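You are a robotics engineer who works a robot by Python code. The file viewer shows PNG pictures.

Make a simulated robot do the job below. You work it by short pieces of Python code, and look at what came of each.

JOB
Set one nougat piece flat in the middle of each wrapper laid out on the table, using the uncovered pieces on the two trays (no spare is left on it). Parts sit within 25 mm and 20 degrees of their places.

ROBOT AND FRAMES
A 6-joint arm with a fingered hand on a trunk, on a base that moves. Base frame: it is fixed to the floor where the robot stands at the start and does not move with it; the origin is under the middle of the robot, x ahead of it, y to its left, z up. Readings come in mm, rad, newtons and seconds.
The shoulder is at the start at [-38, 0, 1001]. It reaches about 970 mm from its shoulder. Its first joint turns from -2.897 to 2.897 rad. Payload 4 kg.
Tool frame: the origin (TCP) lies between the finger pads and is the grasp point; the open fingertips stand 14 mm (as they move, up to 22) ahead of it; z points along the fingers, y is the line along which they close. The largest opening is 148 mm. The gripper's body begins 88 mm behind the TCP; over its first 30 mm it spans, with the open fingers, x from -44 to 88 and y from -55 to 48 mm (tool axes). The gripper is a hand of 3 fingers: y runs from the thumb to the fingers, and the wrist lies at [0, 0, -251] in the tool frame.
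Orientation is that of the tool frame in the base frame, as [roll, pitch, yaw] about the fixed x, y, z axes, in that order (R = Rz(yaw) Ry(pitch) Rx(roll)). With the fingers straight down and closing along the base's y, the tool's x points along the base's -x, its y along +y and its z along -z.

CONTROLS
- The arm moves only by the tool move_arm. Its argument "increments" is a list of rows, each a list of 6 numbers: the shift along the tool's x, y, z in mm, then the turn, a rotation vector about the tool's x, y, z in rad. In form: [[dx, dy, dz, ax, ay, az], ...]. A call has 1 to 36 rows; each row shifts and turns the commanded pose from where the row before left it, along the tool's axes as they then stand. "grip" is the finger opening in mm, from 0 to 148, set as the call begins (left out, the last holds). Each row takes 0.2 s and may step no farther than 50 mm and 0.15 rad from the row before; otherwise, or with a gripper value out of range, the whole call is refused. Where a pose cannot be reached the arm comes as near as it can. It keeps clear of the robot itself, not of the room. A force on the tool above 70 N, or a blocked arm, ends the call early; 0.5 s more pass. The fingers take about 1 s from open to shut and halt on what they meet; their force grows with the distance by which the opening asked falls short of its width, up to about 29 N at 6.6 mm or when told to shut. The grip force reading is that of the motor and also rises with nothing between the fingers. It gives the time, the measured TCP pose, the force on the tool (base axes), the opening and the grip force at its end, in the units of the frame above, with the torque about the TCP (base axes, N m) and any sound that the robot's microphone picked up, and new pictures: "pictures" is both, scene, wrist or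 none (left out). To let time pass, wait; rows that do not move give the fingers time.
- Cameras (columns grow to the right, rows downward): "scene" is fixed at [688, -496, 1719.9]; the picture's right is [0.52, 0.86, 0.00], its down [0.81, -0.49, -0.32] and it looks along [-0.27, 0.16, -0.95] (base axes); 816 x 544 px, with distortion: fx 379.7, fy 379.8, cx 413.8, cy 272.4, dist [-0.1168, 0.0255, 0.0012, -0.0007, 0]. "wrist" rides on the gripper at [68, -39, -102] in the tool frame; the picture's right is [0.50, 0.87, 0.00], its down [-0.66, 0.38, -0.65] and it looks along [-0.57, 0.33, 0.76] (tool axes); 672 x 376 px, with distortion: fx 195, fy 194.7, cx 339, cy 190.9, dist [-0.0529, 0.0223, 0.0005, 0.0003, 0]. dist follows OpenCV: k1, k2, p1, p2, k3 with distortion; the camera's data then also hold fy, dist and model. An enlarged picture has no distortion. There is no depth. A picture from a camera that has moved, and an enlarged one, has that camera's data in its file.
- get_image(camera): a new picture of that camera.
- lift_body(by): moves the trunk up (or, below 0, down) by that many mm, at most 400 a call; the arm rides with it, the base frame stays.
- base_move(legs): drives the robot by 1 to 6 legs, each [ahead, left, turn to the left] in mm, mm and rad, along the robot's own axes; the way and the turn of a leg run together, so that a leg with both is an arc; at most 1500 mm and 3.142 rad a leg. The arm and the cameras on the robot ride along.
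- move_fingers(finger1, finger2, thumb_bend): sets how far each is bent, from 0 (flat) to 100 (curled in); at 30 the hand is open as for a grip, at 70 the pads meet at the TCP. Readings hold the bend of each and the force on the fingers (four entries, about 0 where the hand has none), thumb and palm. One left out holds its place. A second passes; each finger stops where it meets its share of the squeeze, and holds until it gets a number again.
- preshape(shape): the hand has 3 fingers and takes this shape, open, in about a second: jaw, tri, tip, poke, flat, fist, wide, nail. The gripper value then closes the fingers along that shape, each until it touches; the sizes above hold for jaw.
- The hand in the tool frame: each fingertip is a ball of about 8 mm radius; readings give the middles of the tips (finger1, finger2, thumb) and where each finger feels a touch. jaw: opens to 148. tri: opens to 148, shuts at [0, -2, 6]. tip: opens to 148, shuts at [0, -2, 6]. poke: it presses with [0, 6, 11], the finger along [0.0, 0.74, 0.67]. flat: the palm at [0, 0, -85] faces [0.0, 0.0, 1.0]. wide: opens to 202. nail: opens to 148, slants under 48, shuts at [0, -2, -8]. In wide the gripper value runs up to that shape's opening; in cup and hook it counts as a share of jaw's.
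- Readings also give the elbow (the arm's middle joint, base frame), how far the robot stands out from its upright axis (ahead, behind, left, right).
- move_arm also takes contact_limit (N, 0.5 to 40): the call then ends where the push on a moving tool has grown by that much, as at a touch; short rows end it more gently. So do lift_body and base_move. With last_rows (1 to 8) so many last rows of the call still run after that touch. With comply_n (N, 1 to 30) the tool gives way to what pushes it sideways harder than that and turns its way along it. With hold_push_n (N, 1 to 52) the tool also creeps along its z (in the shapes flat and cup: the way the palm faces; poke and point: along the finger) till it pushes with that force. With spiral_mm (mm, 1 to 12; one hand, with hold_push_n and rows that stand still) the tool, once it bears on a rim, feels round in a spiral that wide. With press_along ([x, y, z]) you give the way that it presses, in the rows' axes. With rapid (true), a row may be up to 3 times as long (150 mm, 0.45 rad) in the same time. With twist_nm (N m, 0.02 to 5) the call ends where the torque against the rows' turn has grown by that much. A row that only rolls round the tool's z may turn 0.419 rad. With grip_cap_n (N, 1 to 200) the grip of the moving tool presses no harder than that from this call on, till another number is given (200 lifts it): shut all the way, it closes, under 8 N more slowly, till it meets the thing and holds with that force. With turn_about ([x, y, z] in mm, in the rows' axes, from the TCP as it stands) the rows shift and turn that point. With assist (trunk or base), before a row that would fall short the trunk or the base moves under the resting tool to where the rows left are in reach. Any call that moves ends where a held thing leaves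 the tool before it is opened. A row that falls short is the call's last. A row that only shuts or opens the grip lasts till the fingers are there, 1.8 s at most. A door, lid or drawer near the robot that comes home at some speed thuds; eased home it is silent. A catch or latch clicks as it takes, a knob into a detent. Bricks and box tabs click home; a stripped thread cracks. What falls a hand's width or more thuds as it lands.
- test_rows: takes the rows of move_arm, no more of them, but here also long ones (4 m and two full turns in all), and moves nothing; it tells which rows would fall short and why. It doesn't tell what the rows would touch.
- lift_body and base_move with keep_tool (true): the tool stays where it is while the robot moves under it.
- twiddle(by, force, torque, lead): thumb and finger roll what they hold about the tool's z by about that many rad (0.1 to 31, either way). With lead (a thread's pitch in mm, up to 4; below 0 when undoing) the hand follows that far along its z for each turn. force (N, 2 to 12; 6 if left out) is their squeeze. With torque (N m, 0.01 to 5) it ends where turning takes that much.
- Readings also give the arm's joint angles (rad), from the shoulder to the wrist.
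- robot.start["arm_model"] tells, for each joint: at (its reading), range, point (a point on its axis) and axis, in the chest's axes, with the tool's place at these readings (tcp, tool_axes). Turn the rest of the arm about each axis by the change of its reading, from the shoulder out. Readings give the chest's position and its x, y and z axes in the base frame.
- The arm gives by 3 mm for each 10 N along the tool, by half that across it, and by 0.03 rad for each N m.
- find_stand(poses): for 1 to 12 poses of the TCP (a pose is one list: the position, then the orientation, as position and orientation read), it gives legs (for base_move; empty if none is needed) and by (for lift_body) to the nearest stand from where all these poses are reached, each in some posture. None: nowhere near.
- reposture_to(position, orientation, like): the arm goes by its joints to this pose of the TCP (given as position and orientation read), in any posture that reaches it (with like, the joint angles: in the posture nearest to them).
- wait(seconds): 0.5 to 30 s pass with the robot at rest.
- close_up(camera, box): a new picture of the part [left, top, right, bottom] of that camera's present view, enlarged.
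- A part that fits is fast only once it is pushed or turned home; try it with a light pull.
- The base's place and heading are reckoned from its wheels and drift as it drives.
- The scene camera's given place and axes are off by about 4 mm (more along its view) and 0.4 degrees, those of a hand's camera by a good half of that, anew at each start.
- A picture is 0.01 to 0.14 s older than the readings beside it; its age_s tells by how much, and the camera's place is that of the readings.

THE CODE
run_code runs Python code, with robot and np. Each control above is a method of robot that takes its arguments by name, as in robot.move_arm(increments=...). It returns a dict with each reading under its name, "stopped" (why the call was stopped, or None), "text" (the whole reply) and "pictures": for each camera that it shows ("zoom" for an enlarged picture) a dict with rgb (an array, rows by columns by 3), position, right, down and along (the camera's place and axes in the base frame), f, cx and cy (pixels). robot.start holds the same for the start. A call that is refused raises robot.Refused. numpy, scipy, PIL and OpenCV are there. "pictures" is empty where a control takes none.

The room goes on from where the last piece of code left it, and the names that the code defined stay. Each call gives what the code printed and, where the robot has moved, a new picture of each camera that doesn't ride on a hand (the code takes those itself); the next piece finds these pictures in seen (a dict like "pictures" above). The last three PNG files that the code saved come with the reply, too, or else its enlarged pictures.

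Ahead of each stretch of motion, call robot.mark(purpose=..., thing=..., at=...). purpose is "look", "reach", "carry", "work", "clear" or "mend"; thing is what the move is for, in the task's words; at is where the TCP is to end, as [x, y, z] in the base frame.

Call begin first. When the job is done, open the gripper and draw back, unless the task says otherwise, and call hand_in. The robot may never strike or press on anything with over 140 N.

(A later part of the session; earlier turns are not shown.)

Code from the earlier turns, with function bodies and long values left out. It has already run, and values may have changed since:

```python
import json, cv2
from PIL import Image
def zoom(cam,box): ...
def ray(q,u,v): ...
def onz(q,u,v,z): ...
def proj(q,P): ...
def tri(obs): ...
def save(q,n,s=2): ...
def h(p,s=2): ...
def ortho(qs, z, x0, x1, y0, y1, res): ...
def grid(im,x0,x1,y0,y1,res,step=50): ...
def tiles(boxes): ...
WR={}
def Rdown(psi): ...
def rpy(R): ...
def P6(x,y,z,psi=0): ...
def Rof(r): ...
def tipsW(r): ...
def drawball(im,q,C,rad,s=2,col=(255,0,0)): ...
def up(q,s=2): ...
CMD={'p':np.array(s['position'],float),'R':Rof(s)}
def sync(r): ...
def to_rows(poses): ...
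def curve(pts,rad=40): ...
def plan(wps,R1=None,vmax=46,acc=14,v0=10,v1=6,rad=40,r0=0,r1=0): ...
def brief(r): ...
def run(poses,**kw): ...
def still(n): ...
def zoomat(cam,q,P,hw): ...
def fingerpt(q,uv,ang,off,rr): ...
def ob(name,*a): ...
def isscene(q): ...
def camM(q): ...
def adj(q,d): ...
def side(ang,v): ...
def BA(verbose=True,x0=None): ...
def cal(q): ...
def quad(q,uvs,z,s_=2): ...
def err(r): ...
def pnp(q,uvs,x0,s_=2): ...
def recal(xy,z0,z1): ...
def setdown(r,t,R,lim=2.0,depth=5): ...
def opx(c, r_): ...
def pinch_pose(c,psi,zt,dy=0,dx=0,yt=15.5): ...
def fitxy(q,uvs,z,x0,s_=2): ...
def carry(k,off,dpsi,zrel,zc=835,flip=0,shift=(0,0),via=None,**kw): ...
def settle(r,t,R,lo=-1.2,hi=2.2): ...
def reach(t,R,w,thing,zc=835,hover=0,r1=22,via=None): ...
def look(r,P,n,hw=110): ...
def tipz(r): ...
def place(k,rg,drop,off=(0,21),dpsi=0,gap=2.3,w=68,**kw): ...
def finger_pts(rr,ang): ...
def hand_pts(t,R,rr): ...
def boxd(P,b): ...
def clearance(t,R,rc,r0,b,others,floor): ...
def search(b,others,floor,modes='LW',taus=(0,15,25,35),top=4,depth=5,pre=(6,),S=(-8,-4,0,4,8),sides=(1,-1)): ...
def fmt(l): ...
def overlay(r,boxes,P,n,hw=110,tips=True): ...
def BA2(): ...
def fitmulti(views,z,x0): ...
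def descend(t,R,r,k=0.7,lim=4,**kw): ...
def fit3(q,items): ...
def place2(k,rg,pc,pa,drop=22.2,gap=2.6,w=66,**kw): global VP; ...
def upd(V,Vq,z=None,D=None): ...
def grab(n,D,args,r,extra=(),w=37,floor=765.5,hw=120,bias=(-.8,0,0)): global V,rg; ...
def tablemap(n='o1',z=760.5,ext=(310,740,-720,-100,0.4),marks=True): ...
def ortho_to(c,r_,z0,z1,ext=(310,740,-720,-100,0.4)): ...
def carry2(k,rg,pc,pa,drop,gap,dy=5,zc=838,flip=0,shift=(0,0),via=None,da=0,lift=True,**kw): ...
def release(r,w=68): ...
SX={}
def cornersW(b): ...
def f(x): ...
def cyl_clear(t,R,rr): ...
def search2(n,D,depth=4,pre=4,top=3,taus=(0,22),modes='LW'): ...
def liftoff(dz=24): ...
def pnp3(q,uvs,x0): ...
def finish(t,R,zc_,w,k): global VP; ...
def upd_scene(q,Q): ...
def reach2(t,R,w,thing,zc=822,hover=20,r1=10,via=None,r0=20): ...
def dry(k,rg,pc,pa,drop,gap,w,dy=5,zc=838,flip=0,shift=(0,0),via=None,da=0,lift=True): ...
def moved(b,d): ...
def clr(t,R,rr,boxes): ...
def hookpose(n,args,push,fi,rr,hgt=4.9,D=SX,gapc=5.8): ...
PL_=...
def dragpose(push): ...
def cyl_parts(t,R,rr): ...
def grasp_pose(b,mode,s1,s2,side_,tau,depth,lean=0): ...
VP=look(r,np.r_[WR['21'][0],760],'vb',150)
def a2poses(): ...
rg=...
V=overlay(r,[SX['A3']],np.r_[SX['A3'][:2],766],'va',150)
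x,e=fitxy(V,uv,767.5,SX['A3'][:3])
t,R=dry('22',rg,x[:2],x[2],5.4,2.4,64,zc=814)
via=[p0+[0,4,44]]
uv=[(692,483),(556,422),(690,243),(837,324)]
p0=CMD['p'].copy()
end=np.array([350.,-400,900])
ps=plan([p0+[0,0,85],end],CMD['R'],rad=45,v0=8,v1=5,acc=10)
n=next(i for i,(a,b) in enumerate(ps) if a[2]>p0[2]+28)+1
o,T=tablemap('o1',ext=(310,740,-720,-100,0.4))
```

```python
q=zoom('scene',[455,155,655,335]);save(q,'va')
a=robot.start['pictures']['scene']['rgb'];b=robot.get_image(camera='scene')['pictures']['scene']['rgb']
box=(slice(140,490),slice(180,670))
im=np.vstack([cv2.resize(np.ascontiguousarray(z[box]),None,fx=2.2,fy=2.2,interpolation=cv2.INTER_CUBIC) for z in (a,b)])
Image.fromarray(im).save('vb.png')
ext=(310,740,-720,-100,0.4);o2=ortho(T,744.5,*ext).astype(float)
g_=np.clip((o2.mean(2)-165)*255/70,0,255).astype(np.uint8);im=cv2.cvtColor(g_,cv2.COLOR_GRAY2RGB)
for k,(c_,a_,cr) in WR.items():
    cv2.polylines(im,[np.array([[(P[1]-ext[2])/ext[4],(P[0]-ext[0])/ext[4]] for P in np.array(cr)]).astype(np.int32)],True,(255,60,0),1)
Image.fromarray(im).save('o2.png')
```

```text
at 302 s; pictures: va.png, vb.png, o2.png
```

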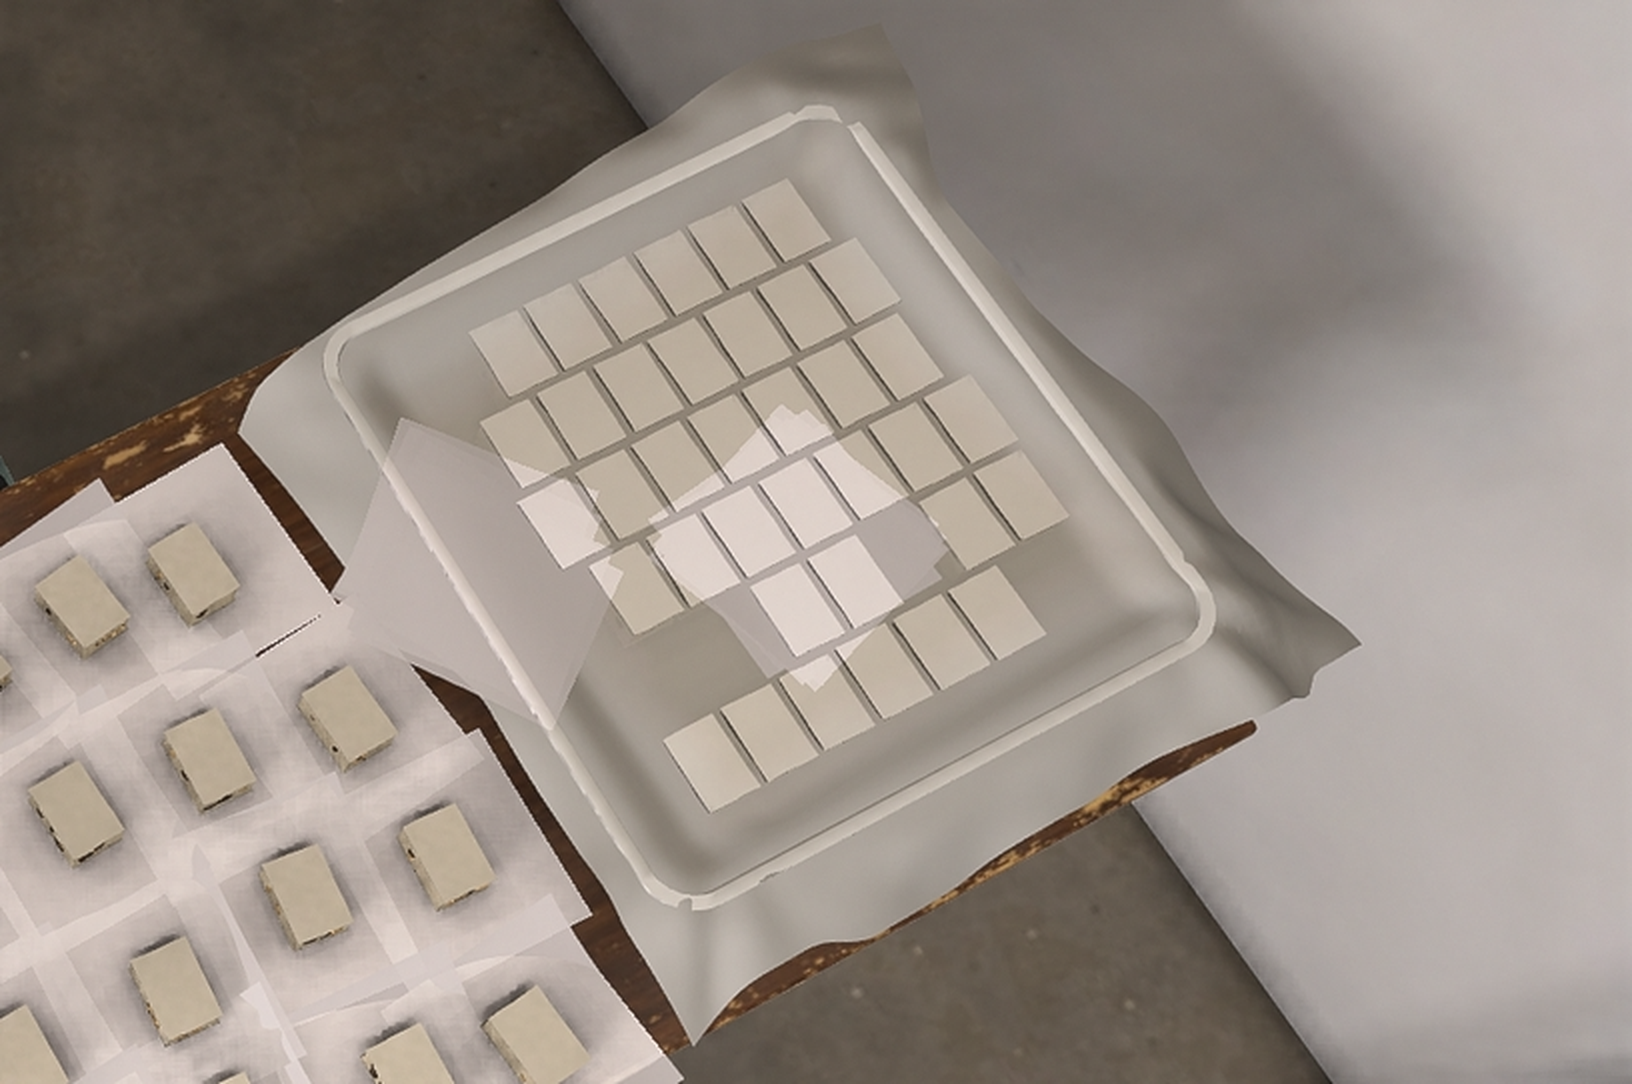

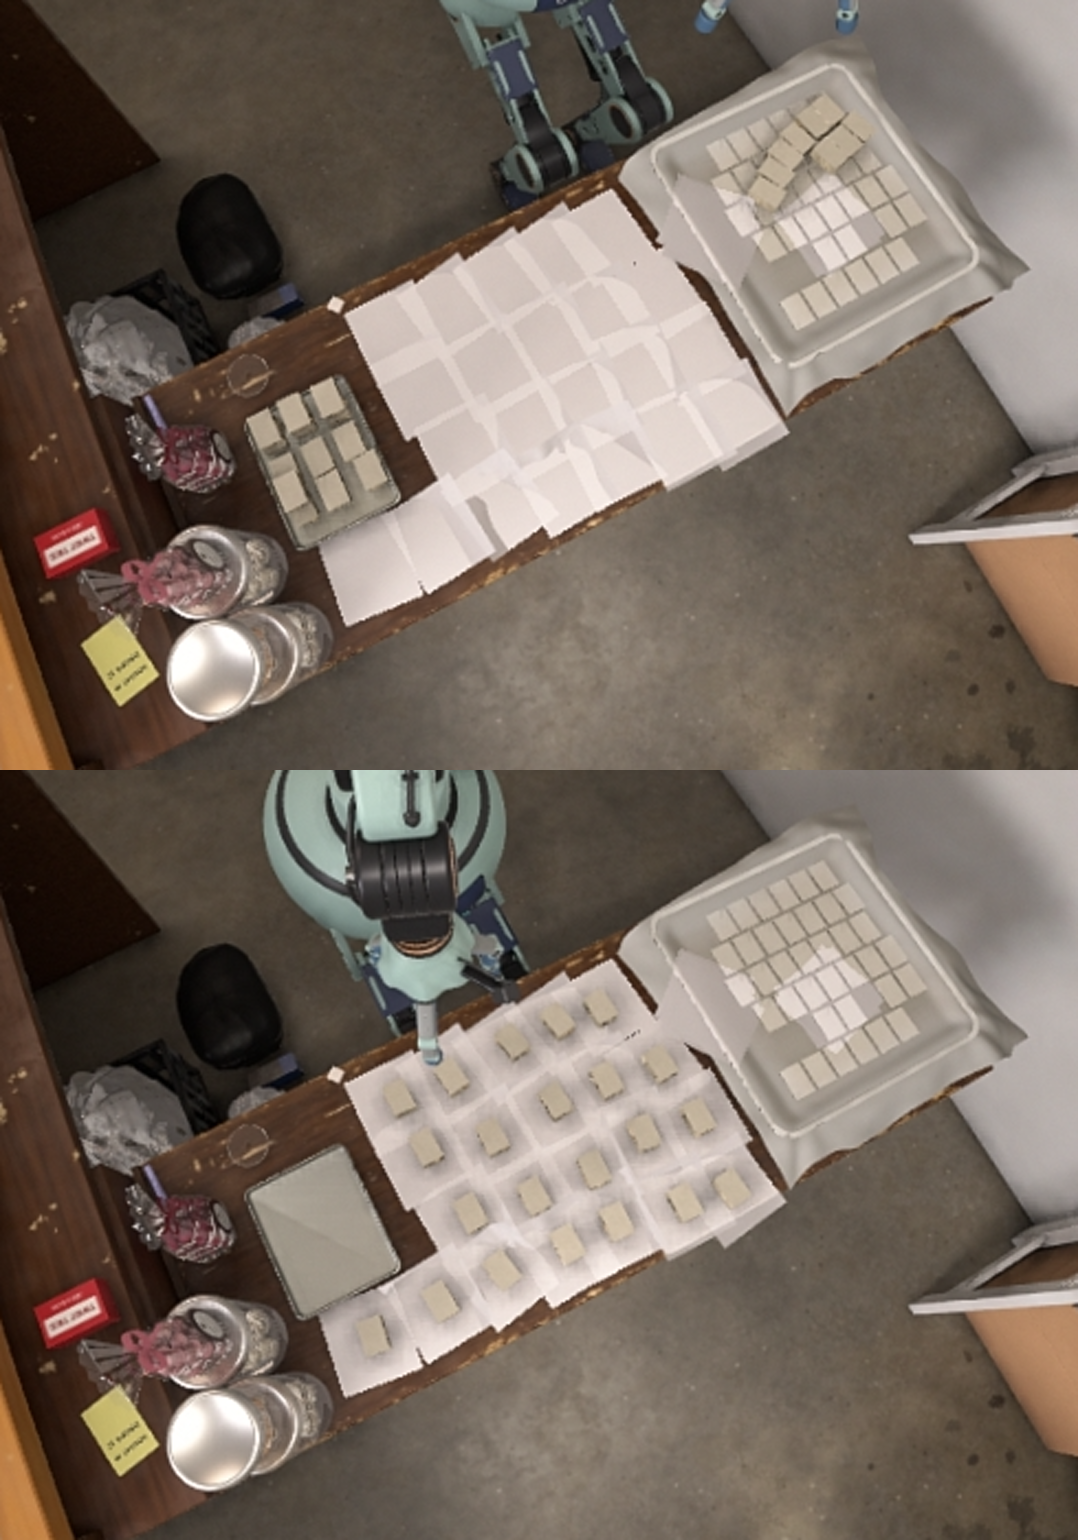

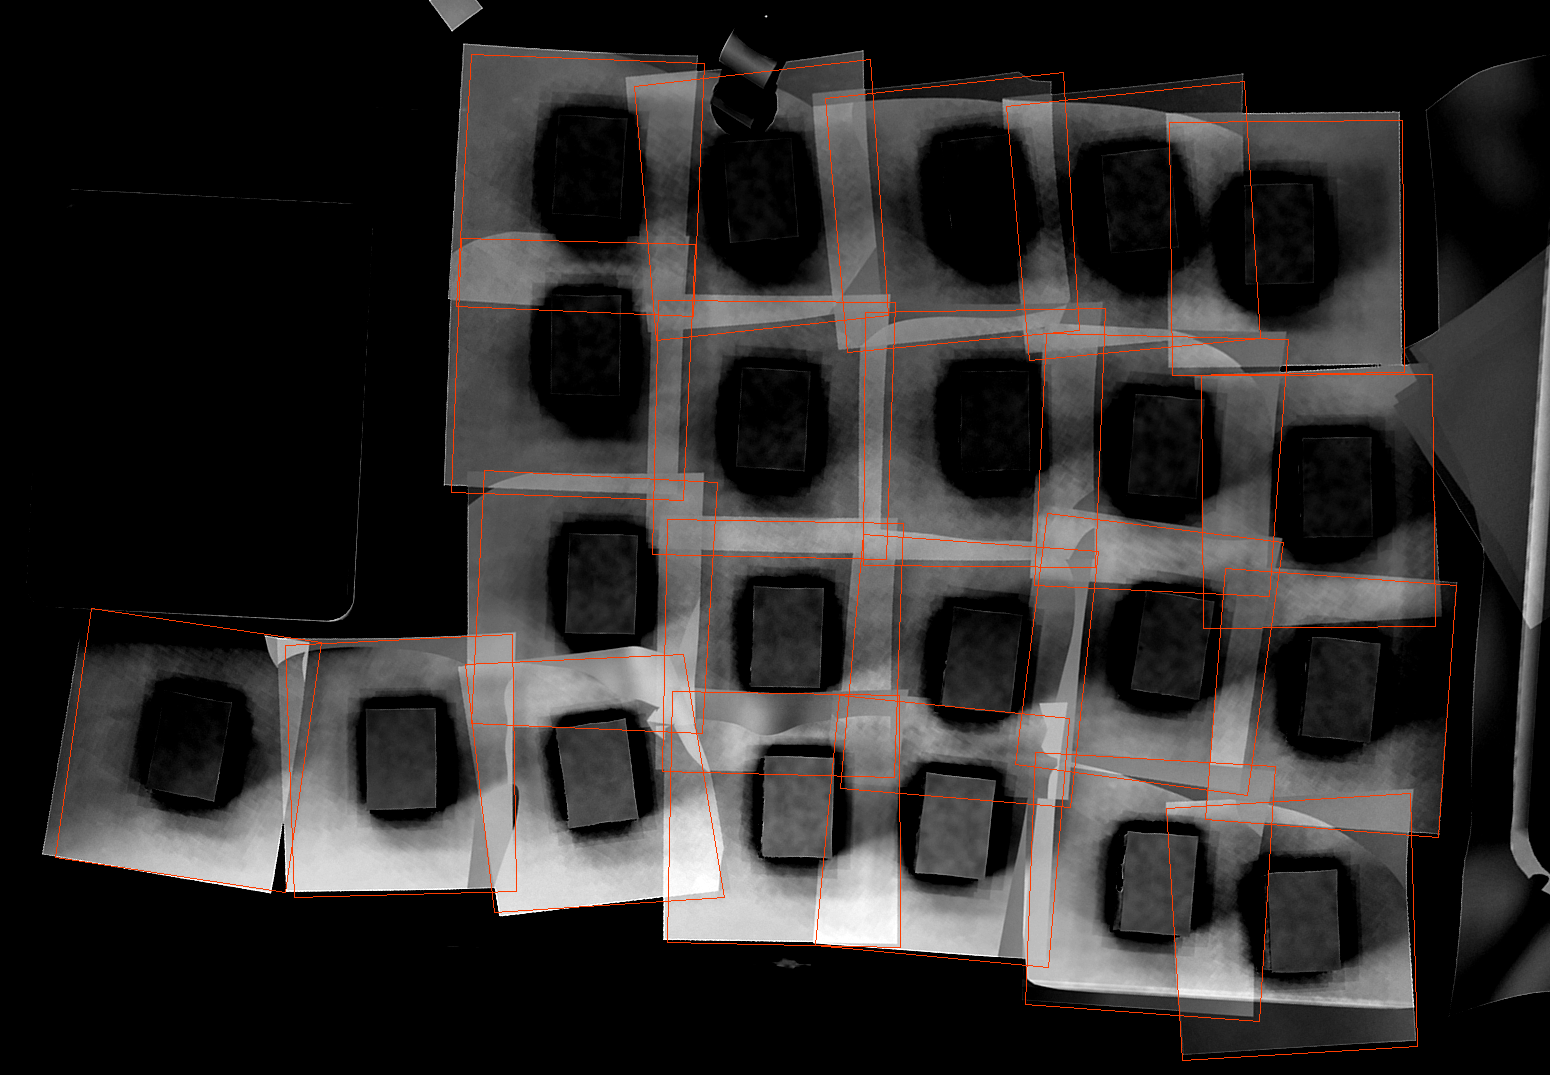

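Request:
hand_in()

```text
Handed in.
```

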